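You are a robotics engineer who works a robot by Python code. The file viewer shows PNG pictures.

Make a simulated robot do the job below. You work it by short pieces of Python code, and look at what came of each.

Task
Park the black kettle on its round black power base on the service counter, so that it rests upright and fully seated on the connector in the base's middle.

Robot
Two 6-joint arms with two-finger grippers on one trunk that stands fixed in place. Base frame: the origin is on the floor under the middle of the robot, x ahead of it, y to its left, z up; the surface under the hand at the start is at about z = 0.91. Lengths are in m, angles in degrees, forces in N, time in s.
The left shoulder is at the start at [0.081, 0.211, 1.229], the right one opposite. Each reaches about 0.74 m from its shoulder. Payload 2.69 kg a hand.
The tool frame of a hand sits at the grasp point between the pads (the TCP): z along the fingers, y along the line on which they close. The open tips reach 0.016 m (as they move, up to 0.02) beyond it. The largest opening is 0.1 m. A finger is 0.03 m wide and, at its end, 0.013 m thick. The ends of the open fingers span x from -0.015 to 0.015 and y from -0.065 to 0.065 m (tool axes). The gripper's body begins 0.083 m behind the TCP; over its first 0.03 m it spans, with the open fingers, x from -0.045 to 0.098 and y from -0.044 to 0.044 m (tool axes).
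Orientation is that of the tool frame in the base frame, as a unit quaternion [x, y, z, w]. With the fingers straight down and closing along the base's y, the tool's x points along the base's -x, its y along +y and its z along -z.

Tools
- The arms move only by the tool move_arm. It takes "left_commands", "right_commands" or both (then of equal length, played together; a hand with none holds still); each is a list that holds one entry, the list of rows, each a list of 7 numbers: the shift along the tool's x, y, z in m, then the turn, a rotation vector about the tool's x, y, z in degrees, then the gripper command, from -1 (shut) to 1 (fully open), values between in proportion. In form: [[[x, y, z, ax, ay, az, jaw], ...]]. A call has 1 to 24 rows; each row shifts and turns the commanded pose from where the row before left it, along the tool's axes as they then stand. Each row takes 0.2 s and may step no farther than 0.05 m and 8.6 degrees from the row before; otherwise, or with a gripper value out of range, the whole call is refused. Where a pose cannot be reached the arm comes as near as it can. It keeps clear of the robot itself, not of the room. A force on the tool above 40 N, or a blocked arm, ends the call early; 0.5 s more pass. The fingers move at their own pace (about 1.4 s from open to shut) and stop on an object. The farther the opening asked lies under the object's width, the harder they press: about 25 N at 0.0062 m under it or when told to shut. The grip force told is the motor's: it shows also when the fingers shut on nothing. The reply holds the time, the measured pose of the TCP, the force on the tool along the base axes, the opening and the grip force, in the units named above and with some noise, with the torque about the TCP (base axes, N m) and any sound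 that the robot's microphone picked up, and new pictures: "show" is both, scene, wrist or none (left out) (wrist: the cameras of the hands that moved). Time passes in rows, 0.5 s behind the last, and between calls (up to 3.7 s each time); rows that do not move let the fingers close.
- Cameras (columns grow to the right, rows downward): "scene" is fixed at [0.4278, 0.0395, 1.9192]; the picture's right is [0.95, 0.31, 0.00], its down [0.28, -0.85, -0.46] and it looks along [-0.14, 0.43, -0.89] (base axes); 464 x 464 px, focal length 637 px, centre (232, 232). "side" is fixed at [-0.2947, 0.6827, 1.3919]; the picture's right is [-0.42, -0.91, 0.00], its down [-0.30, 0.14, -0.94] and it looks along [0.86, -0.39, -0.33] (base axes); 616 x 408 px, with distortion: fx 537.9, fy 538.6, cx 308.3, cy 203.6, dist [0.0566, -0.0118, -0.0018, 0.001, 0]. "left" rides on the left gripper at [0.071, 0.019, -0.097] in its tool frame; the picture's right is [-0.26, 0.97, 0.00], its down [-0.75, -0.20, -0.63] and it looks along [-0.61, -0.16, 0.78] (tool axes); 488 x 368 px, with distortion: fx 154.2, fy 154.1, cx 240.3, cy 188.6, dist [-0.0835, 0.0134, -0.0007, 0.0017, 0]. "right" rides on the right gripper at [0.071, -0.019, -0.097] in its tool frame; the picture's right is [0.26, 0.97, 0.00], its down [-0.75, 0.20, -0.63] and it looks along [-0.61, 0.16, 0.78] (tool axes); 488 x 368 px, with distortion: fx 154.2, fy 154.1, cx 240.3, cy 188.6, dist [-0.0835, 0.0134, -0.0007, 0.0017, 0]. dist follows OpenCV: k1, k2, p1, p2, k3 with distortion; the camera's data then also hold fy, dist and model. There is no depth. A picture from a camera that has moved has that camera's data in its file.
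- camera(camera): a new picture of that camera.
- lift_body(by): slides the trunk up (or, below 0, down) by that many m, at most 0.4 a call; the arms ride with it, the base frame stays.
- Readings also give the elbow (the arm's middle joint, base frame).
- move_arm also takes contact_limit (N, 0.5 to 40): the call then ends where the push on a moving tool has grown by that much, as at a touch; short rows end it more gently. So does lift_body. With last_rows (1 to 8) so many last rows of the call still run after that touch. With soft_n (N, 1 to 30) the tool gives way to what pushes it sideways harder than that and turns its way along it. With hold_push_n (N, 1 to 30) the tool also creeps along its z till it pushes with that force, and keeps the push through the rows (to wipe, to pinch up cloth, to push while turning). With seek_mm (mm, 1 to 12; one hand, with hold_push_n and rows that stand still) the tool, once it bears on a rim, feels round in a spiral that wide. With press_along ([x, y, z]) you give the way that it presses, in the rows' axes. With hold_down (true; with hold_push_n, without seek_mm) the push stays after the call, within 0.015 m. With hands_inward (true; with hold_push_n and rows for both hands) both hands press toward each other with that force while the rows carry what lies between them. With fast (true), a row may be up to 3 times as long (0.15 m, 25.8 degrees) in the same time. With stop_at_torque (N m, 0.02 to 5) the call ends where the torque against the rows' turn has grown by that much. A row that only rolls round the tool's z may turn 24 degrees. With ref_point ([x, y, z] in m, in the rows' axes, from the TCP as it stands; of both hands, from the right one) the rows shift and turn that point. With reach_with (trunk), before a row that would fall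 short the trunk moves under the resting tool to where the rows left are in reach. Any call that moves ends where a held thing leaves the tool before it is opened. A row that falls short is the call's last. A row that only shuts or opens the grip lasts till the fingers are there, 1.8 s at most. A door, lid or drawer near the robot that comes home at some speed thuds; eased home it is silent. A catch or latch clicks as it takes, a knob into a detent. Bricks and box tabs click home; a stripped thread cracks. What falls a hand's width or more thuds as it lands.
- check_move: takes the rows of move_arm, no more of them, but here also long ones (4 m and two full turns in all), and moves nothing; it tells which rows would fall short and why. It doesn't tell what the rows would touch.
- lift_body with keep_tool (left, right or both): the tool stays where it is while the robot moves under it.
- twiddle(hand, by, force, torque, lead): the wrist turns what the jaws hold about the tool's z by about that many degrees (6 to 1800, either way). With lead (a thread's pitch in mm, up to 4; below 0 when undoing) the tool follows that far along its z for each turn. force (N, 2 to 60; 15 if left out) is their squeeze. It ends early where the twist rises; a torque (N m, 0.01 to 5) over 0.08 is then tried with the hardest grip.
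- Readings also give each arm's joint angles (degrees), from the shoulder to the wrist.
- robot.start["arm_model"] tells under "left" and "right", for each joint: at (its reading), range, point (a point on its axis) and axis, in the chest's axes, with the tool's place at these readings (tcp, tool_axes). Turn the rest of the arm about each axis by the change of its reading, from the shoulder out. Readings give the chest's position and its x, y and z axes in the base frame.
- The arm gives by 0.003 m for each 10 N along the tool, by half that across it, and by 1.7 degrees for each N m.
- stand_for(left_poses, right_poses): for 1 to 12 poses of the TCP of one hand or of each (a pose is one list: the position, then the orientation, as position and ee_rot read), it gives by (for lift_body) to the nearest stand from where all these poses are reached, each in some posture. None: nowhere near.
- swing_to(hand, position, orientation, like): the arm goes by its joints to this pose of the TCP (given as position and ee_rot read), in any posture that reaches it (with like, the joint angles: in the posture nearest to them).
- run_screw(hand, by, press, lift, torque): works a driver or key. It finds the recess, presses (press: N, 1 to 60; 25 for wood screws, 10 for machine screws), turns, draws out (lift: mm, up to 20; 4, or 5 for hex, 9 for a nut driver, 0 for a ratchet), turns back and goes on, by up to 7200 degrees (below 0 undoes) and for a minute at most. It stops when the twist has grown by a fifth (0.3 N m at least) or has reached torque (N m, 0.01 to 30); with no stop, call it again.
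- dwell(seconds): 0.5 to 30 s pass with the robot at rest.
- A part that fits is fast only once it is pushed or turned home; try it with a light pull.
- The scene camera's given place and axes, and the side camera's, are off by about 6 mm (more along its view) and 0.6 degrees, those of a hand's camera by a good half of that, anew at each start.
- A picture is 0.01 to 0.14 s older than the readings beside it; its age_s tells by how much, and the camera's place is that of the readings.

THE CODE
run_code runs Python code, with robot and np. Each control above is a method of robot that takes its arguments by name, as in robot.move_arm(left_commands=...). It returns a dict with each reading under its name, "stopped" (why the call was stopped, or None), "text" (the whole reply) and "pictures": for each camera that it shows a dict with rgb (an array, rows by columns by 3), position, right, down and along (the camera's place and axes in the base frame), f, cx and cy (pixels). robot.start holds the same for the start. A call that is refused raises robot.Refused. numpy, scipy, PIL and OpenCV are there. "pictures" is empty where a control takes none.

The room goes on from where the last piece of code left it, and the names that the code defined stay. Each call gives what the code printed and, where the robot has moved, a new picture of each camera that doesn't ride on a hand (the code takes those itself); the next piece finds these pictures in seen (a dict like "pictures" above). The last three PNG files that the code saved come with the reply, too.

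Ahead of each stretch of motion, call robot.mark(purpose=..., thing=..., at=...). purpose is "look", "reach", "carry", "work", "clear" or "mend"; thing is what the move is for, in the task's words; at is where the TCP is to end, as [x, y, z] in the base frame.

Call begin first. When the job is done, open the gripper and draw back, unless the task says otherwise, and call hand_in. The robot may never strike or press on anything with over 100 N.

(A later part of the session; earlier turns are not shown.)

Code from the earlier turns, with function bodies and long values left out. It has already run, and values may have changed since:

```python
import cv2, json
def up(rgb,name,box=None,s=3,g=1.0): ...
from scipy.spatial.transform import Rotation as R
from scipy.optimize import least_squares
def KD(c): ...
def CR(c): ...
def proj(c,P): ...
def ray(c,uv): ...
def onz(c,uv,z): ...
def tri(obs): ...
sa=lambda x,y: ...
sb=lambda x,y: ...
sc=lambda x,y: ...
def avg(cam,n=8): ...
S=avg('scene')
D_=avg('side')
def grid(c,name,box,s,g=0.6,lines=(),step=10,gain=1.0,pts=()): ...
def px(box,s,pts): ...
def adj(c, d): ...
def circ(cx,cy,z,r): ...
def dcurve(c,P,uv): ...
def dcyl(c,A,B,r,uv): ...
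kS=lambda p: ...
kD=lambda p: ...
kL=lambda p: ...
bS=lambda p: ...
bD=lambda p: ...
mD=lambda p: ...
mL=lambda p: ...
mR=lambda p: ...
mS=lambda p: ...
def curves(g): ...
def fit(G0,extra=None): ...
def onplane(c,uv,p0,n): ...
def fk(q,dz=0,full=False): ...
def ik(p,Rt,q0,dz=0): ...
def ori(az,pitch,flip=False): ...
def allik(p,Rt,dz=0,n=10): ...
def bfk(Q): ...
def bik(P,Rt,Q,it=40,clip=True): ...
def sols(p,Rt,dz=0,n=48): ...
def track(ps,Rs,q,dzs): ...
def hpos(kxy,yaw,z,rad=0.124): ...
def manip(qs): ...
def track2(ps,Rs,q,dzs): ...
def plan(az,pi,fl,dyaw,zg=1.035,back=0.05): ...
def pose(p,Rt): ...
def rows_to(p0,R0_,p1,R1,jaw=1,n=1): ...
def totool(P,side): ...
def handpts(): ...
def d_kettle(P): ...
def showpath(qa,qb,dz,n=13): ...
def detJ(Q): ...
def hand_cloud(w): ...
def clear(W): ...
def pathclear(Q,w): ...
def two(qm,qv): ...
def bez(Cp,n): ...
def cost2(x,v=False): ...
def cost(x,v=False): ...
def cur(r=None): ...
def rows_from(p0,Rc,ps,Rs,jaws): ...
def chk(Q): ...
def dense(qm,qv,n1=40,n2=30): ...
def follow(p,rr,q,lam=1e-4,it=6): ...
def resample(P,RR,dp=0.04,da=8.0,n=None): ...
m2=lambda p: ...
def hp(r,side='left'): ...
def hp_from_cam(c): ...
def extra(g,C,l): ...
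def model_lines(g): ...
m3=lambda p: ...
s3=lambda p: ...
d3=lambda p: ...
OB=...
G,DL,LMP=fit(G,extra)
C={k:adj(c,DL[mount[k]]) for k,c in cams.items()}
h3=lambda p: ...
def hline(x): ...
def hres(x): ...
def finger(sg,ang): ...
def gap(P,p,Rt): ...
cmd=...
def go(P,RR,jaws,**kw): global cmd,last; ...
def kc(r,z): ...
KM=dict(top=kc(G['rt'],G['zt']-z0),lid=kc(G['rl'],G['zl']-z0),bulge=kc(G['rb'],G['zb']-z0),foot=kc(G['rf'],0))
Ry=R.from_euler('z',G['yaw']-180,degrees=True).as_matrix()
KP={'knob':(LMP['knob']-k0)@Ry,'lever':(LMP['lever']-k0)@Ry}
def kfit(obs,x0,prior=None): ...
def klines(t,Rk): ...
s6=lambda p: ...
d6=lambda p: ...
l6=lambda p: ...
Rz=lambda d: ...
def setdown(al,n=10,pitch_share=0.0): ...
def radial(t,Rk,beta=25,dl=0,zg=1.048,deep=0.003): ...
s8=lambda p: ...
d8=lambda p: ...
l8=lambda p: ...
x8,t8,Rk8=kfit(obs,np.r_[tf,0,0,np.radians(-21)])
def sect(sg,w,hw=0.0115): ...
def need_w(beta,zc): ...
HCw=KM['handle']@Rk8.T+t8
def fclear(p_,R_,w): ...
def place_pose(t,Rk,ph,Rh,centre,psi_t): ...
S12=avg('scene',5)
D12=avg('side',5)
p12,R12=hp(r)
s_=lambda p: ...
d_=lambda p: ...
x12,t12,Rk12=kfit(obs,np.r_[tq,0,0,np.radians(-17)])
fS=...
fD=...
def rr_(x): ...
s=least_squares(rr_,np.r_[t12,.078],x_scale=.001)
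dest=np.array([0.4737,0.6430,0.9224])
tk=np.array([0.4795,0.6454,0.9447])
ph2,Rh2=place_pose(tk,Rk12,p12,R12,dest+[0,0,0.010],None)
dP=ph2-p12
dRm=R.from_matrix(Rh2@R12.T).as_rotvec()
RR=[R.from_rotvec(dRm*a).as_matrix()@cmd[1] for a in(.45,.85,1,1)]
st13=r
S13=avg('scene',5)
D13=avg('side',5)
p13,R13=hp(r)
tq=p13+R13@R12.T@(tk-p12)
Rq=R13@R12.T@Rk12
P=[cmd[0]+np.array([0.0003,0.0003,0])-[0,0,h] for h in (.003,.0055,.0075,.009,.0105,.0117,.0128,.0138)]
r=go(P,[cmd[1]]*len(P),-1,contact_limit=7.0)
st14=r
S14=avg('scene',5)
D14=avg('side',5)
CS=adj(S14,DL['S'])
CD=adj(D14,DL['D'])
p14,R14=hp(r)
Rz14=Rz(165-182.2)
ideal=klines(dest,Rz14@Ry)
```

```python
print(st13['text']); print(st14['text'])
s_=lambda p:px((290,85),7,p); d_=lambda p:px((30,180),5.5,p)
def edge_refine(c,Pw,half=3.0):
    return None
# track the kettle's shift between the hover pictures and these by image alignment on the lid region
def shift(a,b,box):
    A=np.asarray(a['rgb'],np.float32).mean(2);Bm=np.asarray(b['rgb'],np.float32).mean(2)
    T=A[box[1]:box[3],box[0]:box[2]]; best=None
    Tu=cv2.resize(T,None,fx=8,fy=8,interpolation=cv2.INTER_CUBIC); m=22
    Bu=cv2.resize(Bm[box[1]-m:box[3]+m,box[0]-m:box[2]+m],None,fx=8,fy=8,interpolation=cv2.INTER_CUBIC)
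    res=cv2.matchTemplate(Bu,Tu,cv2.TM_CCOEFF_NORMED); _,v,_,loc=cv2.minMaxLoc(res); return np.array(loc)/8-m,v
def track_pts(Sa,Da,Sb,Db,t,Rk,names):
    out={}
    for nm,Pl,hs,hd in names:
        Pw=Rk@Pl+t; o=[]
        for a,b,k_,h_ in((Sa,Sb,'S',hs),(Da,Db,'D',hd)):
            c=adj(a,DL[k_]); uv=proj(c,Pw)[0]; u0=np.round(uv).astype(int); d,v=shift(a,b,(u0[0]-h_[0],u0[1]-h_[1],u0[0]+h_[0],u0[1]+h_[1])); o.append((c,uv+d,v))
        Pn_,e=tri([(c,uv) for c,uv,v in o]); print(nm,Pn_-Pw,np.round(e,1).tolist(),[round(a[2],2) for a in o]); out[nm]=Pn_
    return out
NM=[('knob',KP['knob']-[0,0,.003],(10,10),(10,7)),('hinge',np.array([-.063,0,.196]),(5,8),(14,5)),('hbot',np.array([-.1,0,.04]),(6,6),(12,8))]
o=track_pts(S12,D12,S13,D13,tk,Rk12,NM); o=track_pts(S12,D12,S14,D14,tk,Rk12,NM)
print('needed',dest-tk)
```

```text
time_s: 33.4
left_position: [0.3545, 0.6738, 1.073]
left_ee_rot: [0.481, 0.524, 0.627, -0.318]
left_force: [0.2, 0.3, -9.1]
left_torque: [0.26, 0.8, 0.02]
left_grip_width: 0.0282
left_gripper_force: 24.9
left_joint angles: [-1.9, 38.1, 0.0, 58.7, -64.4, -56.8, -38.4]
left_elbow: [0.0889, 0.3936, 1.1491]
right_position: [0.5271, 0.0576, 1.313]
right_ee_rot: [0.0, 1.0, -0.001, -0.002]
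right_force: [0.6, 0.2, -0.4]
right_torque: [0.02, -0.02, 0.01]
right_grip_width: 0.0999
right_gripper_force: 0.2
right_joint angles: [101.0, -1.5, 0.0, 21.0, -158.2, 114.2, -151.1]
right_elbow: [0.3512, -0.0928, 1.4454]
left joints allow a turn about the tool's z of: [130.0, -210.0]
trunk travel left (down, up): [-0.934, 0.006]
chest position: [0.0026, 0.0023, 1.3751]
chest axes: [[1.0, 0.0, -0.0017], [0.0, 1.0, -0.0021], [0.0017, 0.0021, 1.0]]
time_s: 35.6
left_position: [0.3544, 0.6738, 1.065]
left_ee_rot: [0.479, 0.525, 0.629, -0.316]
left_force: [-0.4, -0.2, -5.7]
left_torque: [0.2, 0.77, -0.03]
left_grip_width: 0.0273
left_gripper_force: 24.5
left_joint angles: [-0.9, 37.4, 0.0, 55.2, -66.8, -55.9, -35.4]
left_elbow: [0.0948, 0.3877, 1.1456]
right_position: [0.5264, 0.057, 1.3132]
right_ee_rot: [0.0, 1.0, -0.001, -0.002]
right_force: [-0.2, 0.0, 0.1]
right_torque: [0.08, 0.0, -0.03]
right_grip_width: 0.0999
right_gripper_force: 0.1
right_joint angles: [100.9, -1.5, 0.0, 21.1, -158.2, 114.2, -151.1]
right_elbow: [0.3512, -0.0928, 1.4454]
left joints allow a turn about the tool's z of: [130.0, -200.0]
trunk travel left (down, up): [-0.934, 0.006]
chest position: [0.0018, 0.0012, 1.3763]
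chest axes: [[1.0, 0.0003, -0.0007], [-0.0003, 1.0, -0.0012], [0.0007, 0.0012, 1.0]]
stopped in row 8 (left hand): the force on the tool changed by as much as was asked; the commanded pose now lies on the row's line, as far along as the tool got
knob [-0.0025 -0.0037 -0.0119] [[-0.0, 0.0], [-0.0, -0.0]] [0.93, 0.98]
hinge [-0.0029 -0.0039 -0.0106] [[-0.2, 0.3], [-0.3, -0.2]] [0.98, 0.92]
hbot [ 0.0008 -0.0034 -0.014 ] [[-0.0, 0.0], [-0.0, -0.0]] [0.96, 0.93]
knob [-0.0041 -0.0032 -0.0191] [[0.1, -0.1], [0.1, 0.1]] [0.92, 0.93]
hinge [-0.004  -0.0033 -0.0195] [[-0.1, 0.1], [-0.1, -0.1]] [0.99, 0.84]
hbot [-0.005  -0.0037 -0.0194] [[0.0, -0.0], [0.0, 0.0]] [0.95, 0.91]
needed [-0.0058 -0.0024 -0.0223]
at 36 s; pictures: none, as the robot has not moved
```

```python
CS=adj(S14,DL['S']);CD=adj(D14,DL['D'])
obs=[(CS,'top',s_([(390,335),(412,420),(470,495),(570,552),(690,580),(770,573)]),.7),(CS,'lid',s_([(468,160),(550,113),(655,97),(760,115),(865,172),(942,265)]),.8),
(CS,'knob',s_((764,277)),1.),(CS,'handle',s_([(395,190),(300,138),(225,118),(145,142),(103,215),(76,370),(320,268),(380,300)]),1),
(CD,'top',d_([(186,280),(240,312),(340,325),(470,314),(590,278),(676,222)]),.7),(CD,'knob',d_((431,88)),1.),
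(CD,'handle',d_([(318,410),(308,500),(318,610),(345,830),(421,480),(430,620),(458,830)]),1)]
x14,t14,Rk14=kfit(obs,np.r_[dest,0,0,np.radians(-17)]); print(t14-dest)
grid(S,'a.png',(335,148,420,205),14,0.7,gain=3); grid(D_,'b.png',(100,298,190,345),13,0.7,gain=3)
grid(D14,'c.png',(50,325,195,392),9,0.5,gain=3.5)
```

```text
top [ 0.2  0.4  0.5 -0.   0.5  0.6]
lid [0.6 0.4 0.2 0.1 0.  0.7]
knob [-0.8 -0.3]
handle [ 0.6  0.   0.2  0.4  0.2 -1.2  0.1  0. ]
top [ 0.2  0.3  0.4  0.2 -0.6  0.1]
knob [0.  0.7]
handle [1.  0.6 0.  0.3 0.6 0.7 1.1]
bottom centre [0.4731 0.6426 0.9249] tilt 0.5 toward 166.0 yaw -14.3 lowest [0.3972 0.662  0.9243] lever [0.4421 0.7508 0.9447]
[-0.0006 -0.0004  0.0025]
at 36 s; pictures: a.png, b.png, c.png
```

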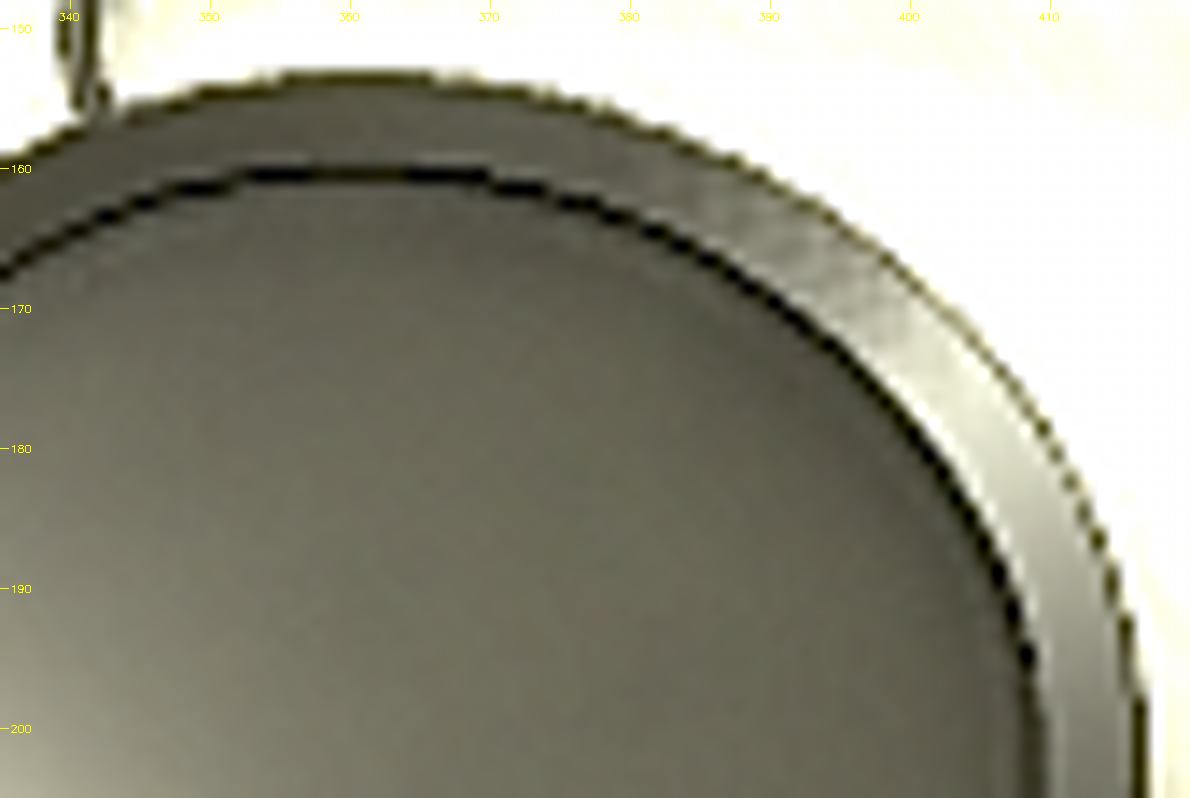

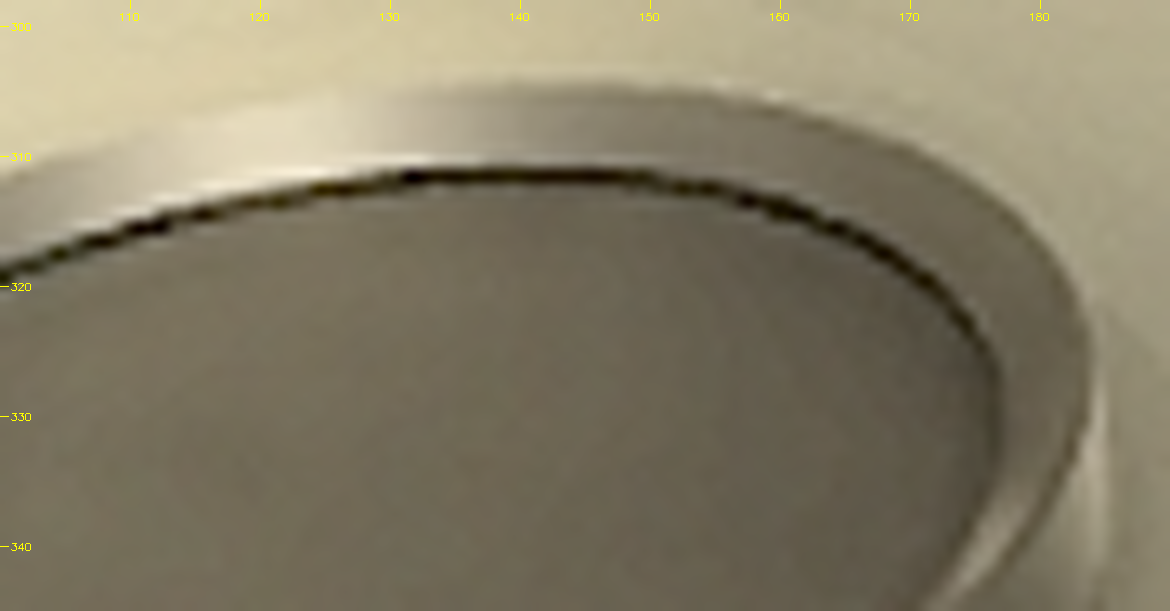

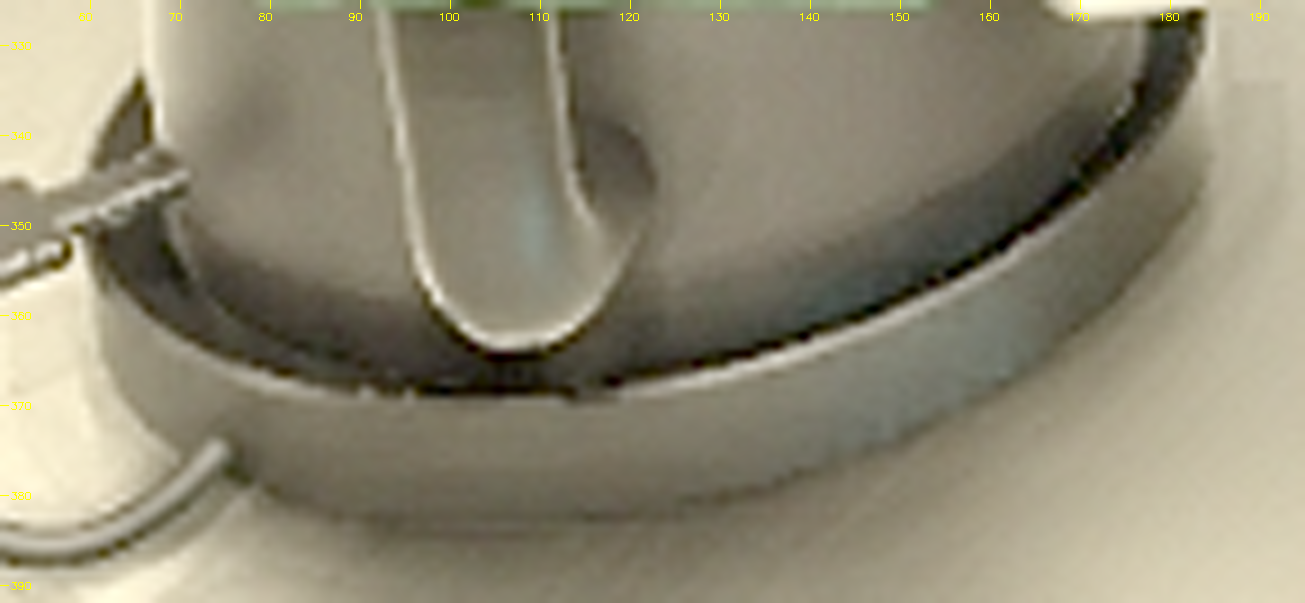

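```python
c0=cmd[0].copy(); Rc0=cmd[1]
robot.mark(purpose='clear',thing='black kettle',at=[float(v) for v in c0-[0,0,0.005]-0.08*Rc0[:,2]])
r=go([c0-[0,0,h] for h in(.001,.002,.0035,.005,.005)],[Rc0]*5,[-0.5,-0.4,-0.25,-0.06,-0.06]); st15=r
S15=avg('scene',6);D15=avg('side',6);L15=avg('left',3); CS=adj(S15,DL['S']);CD=adj(D15,DL['D'])
o=track_pts(S14,D14,S15,D15,t14,Rk14,NM)
grid(CS,'a.png',(290,85,445,255),7,0.55,ideal,gain=1.8); grid(CD,'b.png',(30,180,210,392),5.5,0.7,ideal,gain=2.6); grid(L15,'c.png',(170,90,400,320),4,0.6,step=20,gain=1.6)
```

```text
{'stopped': None, 'time_s': 37.9, 'left_position': [0.3546, 0.6753, 1.0568], 'left_ee_rot': [0.48, 0.524, 0.628, -0.318], 'left_force': [0.6, 0.6, -0.5], 'left_torque': [-0.01, 0.0, -0.02], 'left_grip_width': 0.0475, 'left_gripper_force': 0.1, 'left_joint angles': [0.0, 36.9, 0.0, 52.2, -68.7, -55.1, -33.1], 'left_elbow': [0.0996, 0.387, 1.1471], "left joints allow a turn about the tool's z of": [140.0, -200.0]}
knob [ 0.0018 -0.0001 -0.0015] [[-0.0, 0.0], [-0.0, -0.0]] [0.98, 0.97]
hinge [ 0.0013 -0.0003 -0.0002] [[0.0, -0.0], [0.0, 0.0]] [0.99, 0.83]
hbot [ 0.0053 -0.0004 -0.0033] [[0.0, -0.0], [0.0, 0.0]] [0.96, 0.91]
at 38 s; pictures: scene, side, a.png, b.png, c.png
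```

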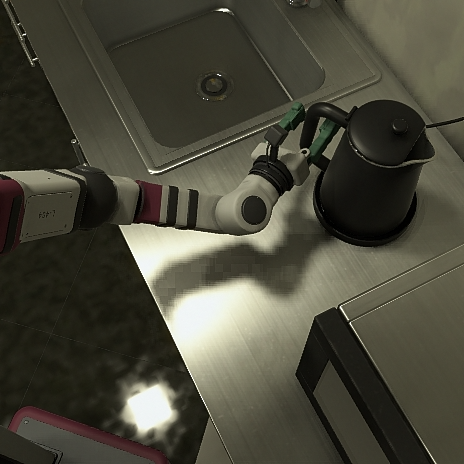

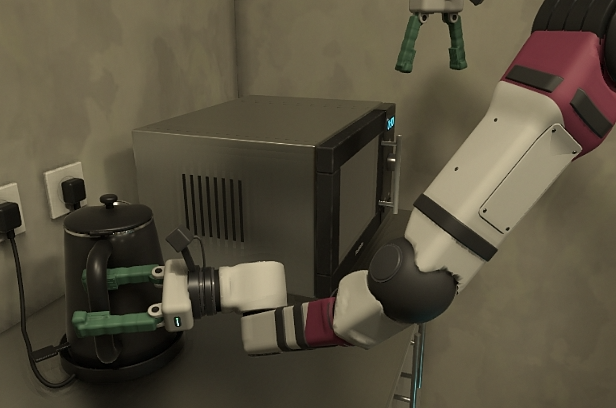

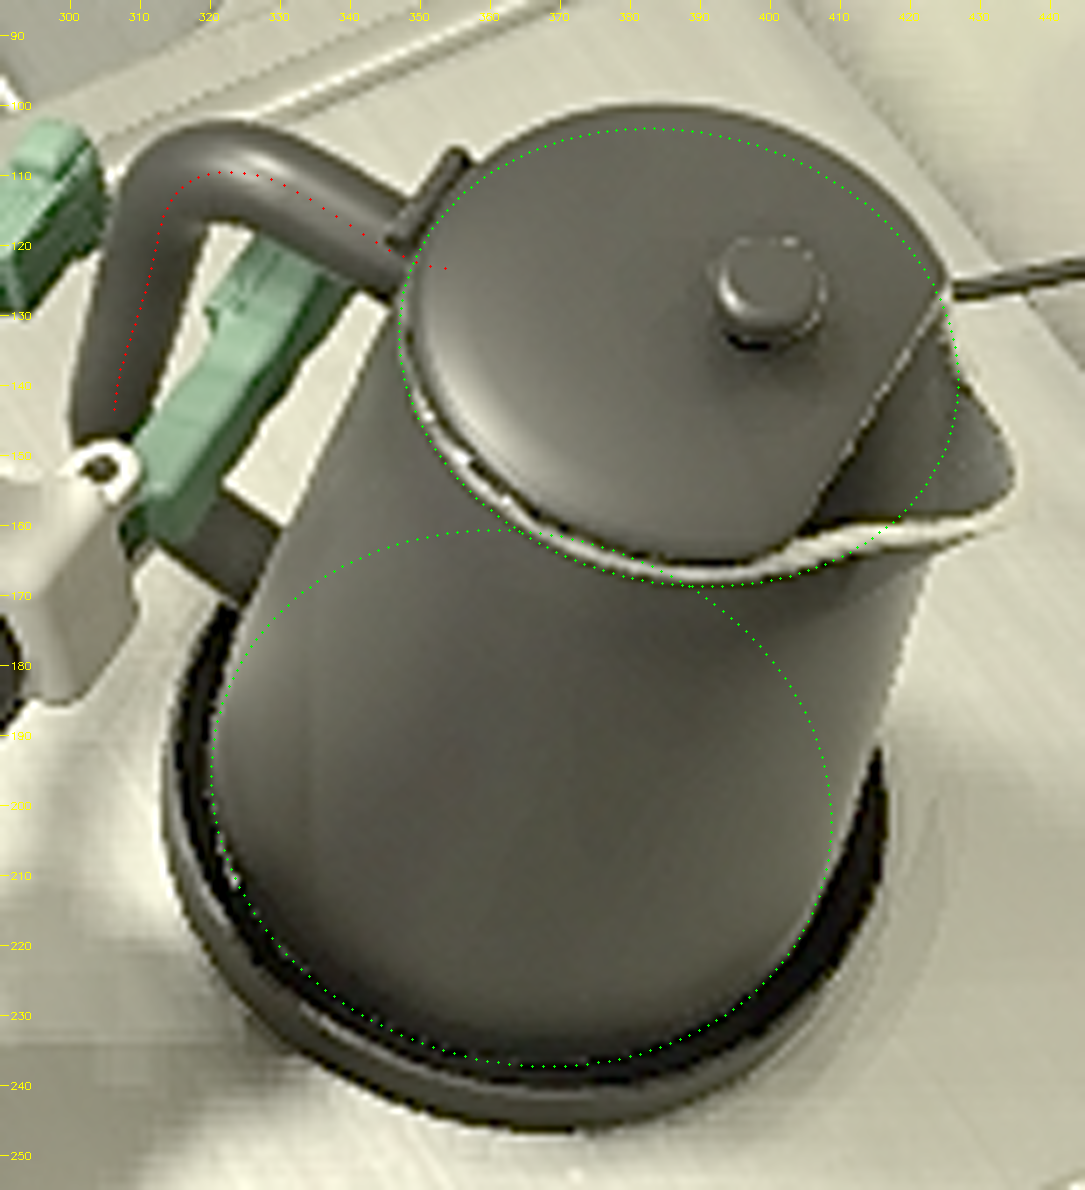

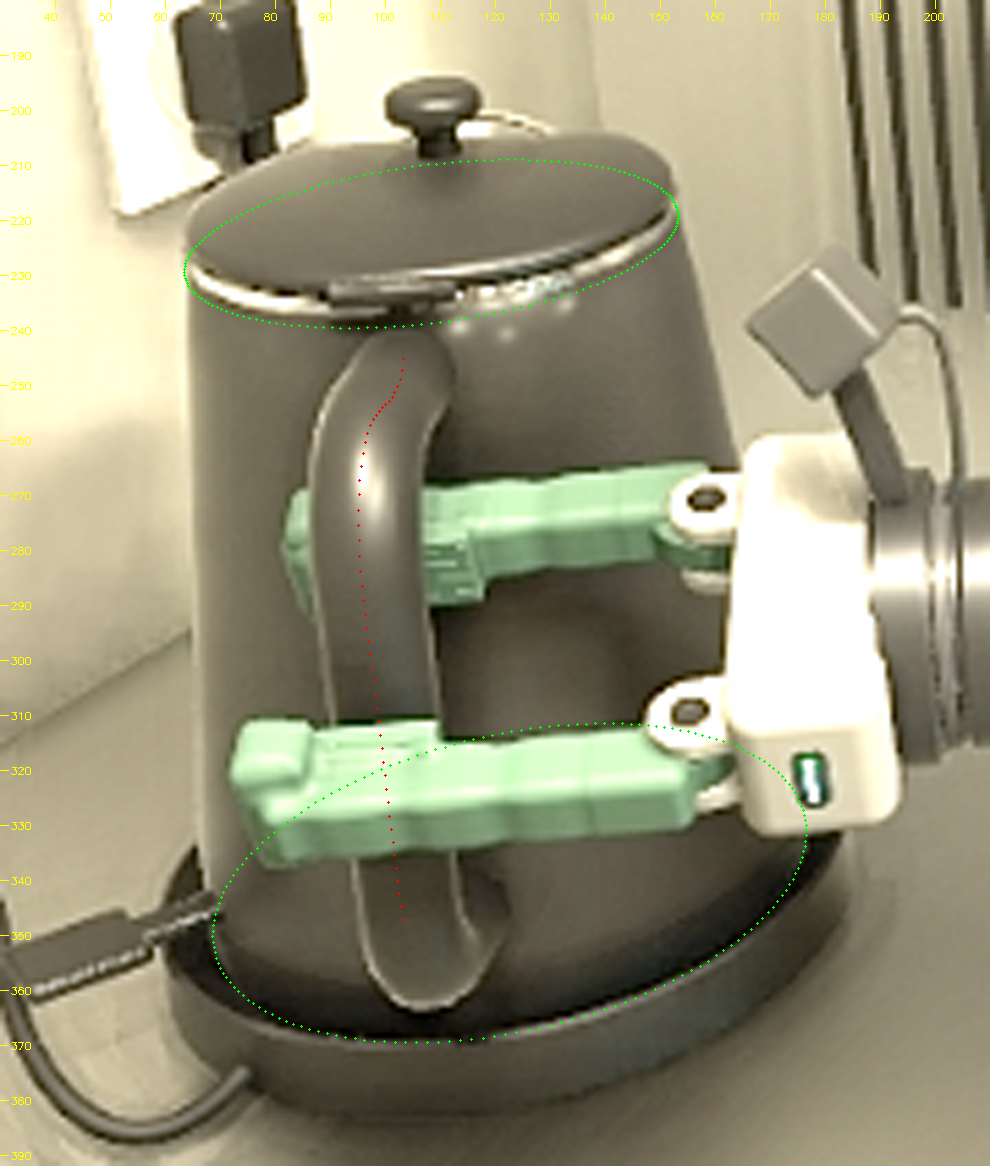

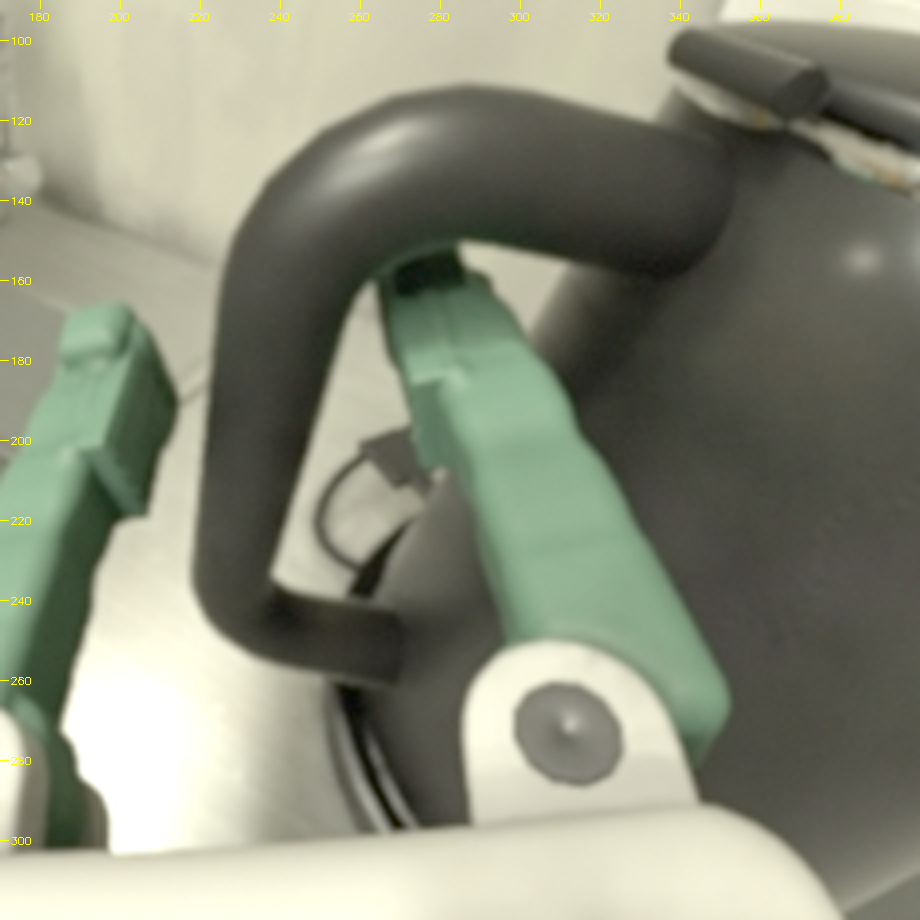

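```python
obs=[(CS,'top',s_([(394,340),(416,424),(474,498),(574,555),(694,584),(774,577)]),.7),(CS,'lid',s_([(472,165),(555,118),(660,102),(765,120),(870,178),(947,272)]),.8),
(CS,'knob',s_((770,283)),1.),(CS,'handle',s_([(397,191),(302,139),(227,119),(147,143),(105,216),(76,370),(345,285),(383,302),(205,235),(165,385)]),1),
(CD,'top',d_([(187,280),(241,312),(341,325),(471,314),(591,278),(677,223)]),.7),(CD,'knob',d_((433,90)),1.),
(CD,'handle',d_([(319,410),(309,500),(319,610),(352,880),(422,480),(431,620),(461,880)]),1)]
x15,t15,Rk15=kfit(obs,np.r_[dest,0,0,np.radians(-17)]); print(t15-dest)
p15,R15=hp(st15); t8_,HCw_=t8,HCw; t8=t15; HCw=KM['handle']@Rk15.T+t15
zt=cmd[1][:,2]*[1,1,0]; zt/=np.linalg.norm(zt); left_=np.cross([0,0,1],zt)
P=[cmd[0]-zt*a+left_*b+[0,0,h] for a,b,h in((.006,0,0),(.02,0,0),(.04,0,0),(.062,.003,.004),(.085,.009,.014),(.105,.016,.028),(.118,.022,.04),(.123,.025,.045))]
jaws=[-0.05,-0.05,-0.05,0.1,0.4,0.7,1,1]
for p_,j in zip(P,jaws): print(fclear(p_+p15-cmd[0],cmd[1],(j+1)*.05))
print(robot.check_move(left_commands=[rows_from(*cmd,P,[cmd[1]]*len(P),jaws)])['text'])
```

```text
top [ 0.2  0.4  0.4 -0.2  0.4  0.5]
lid [ 0.6  0.3  0.2  0.1 -0.   0.7]
knob [-0.9 -0.5]
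handle [ 0.7  0.1  0.4  0.8  0.6 -0.6  0.2 -0.   0.4  0.7]
top [ 0.3  0.2  0.4  0.2 -0.6  0.1]
knob [-0.   0.5]
handle [ 0.9  0.4 -0.1  0.2  0.8  0.9  0.6]
bottom centre [0.4739 0.642  0.9243] tilt 0.4 toward 151.0 yaw -14.5 lowest [0.4051 0.6794 0.9237] lever [0.4434 0.7502 0.9439]
[ 0.0002 -0.001   0.0019]
[0.0066 0.0182 0.0057 0.0752]
[0.0057 0.0191 0.0047 0.0747]
[0.0145 0.0218 0.014  0.0764]
[0.0331 0.0294 0.0363 0.0886]
[0.0539 0.0426 0.0639 0.1108]
[0.0746 0.0595 0.0904 0.135 ]
[0.0899 0.0716 0.1112 0.1559]
[0.095  0.0774 0.1171 0.1614]
every row is in reach
at 38 s; pictures: scene, side
```

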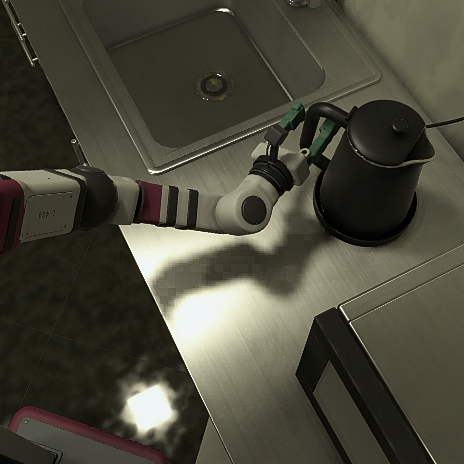

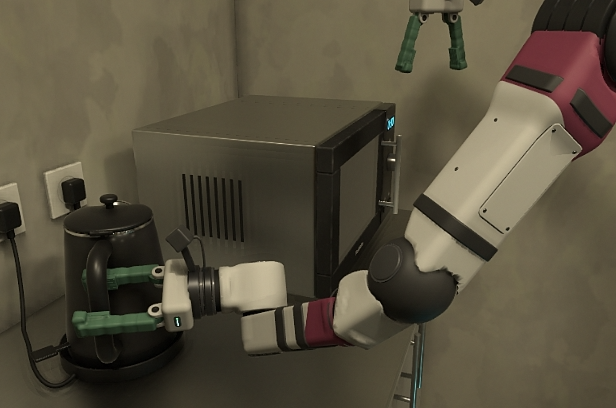

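```python
robot.mark(purpose='clear',thing='black kettle',at=[float(v) for v in P[-1]])
r=go(P,[cmd[1]]*len(P),jaws); st16=r
S16=avg('scene',6);D16=avg('side',6);L16=avg('left',5); CS=adj(S16,DL['S']);CD=adj(D16,DL['D']);CL=adj(L16,DL['L'])
o=track_pts(S15,D15,S16,D16,t15,Rk15,NM[:2])
grid(CS,'a.png',(280,85,450,260),6,0.55,gain=1.8); grid(CD,'b.png',(15,180,210,400),5.5,0.65,gain=2.6); grid(CL,'c.png',(200,40,420,280),5,0.6,step=20,gain=1.8)
```

```text
{'stopped': None, 'time_s': 40.0, 'left_position': [0.2981, 0.5628, 1.1011], 'left_ee_rot': [0.48, 0.523, 0.627, -0.322], 'left_force': [0.0, -0.4, -0.7], 'left_torque': [0.01, 0.0, -0.01], 'left_grip_width': 0.1001, 'left_gripper_force': 0.0, 'left_joint angles': [-16.9, 27.3, 0.0, 93.2, -66.4, -71.5, -55.7], 'left_elbow': [0.0089, 0.3461, 1.126], "left joints allow a turn about the tool's z of": [110.0, -220.0]}
knob [-0. -0.  0.] [[-0.0, 0.0], [0.0, -0.0]] [1.0, 1.0]
hinge [-0. -0.  0.] [[-0.0, 0.0], [0.0, -0.0]] [1.0, 1.0]
at 40 s; pictures: scene, side, a.png, b.png, c.png
```

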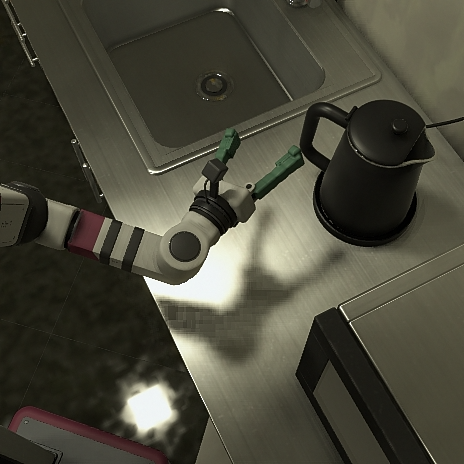

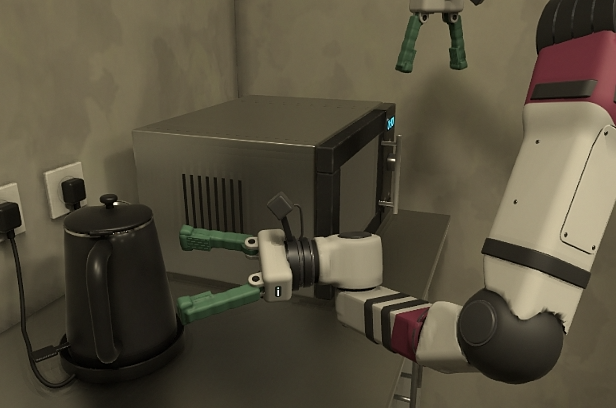

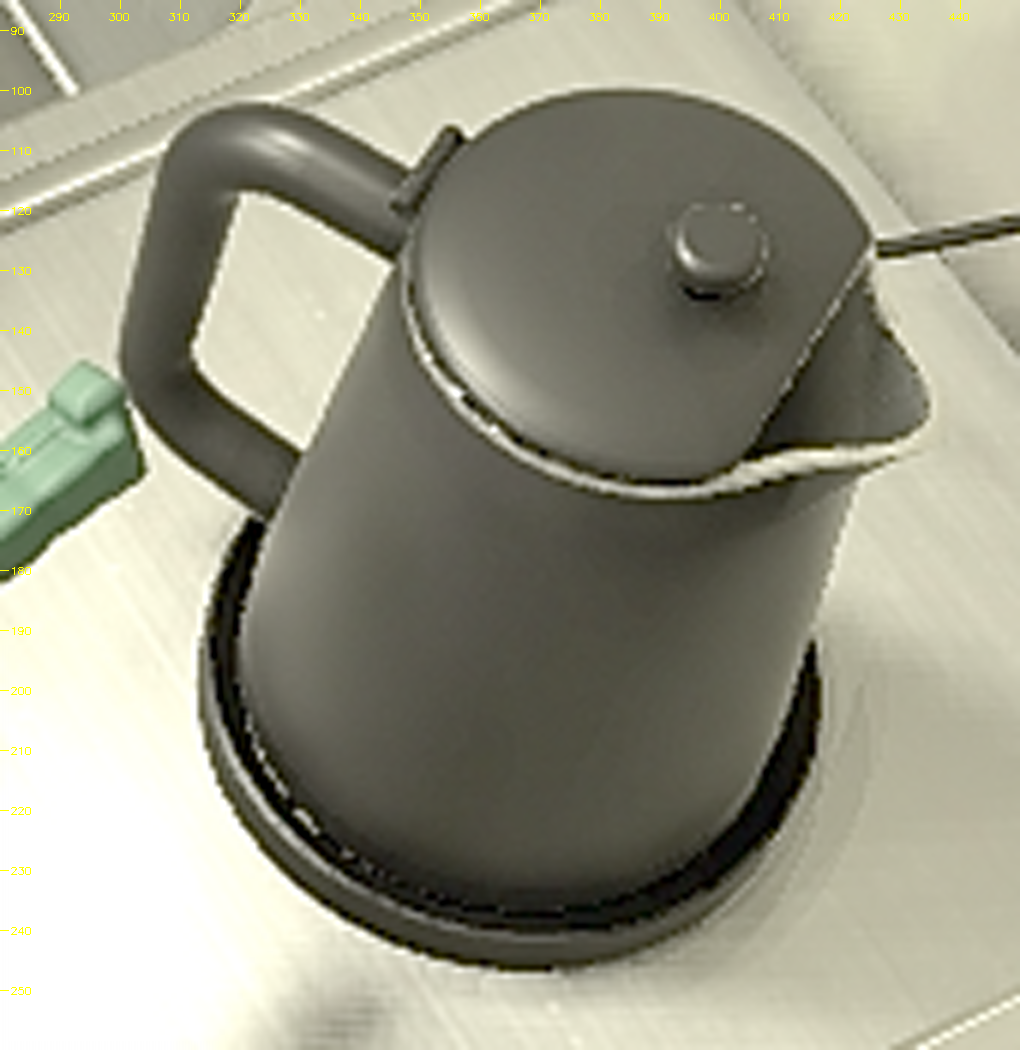

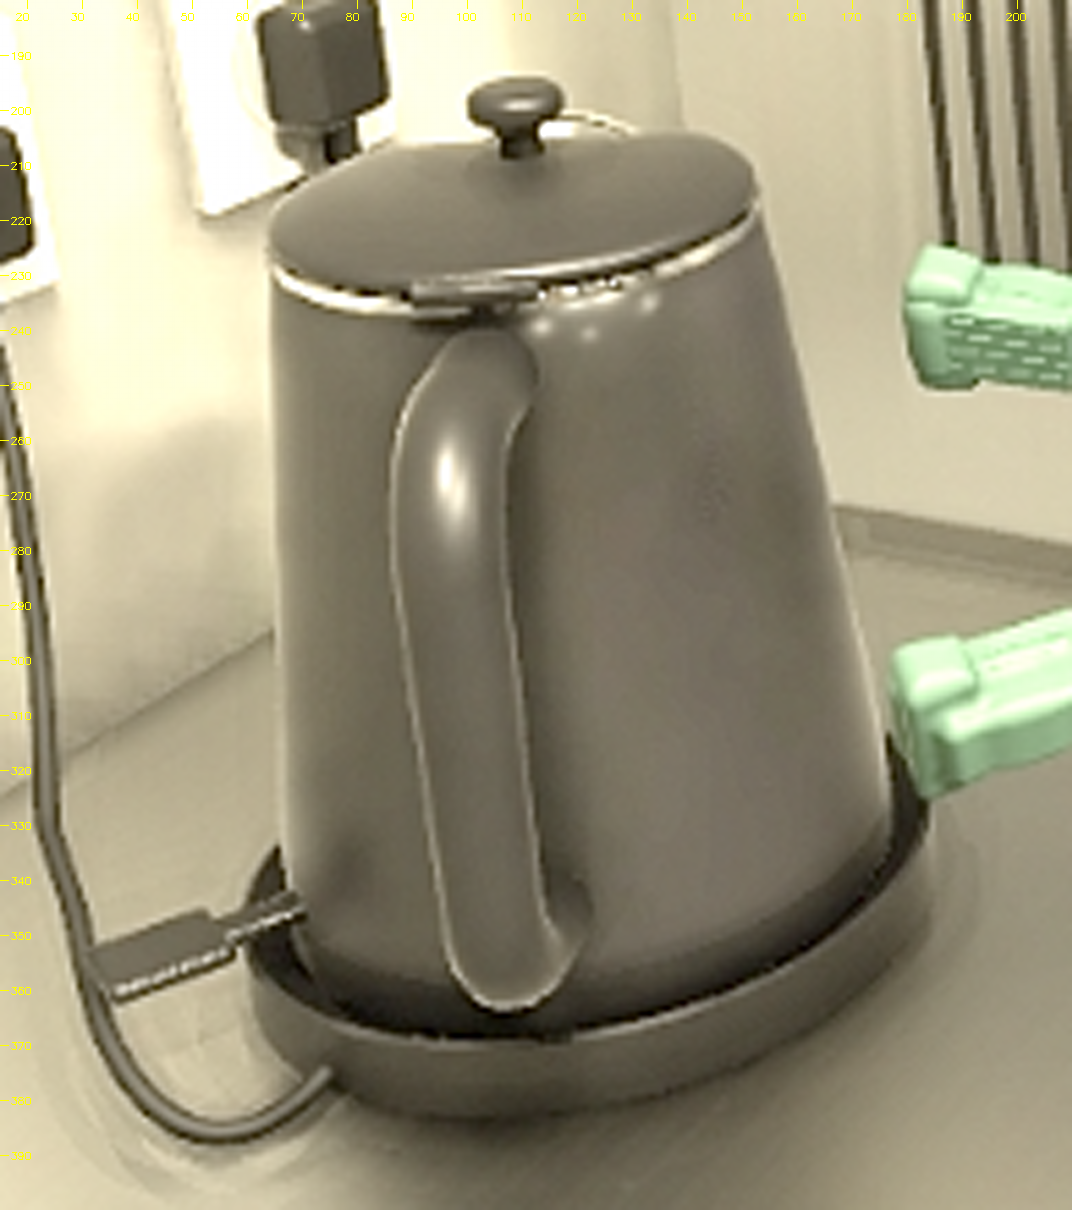

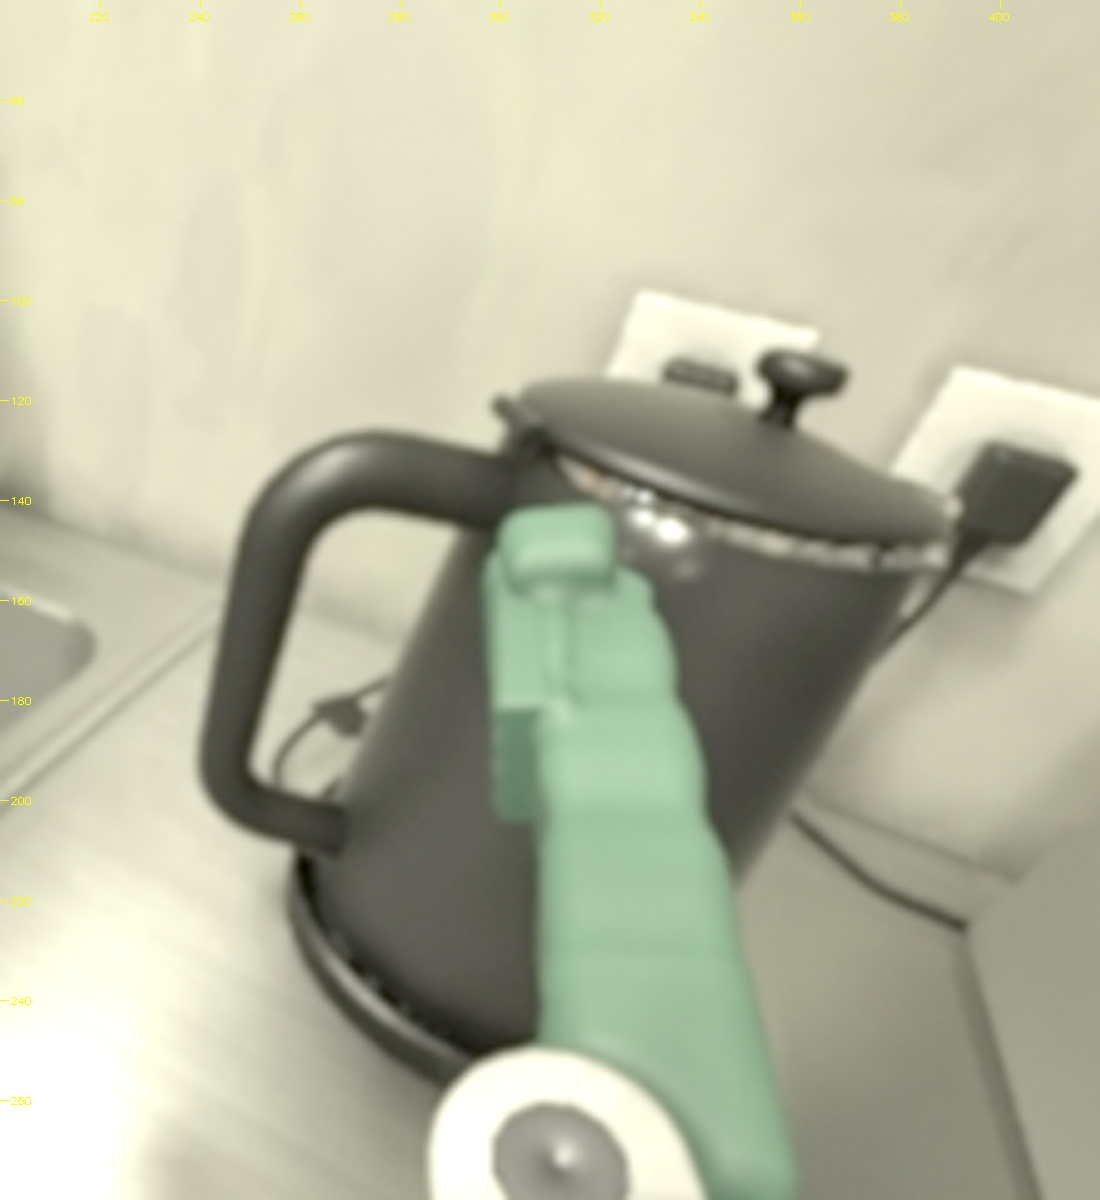

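```python
print('lever expected px',proj(CD,Rk15@KP['lever']+t15),'seen',px((15,180),5.5,(160,952)))
print('base shift px, scene',shift(S,S16,(335,240,400,252)),'side',shift(D_,D16,(66,372,150,385)))
```

```text
lever expected px [[ 44.4821 354.3747]] seen [[ 44.0909 353.0909]]
base shift px, scene (array([-0.125, -0.125]), 0.9675485491752625) side (array([0.  , 0.25]), 0.7601746320724487)
at 40 s; pictures: none, as the robot has not moved
```

Request:
hand_in()

```text
Handed in.
```

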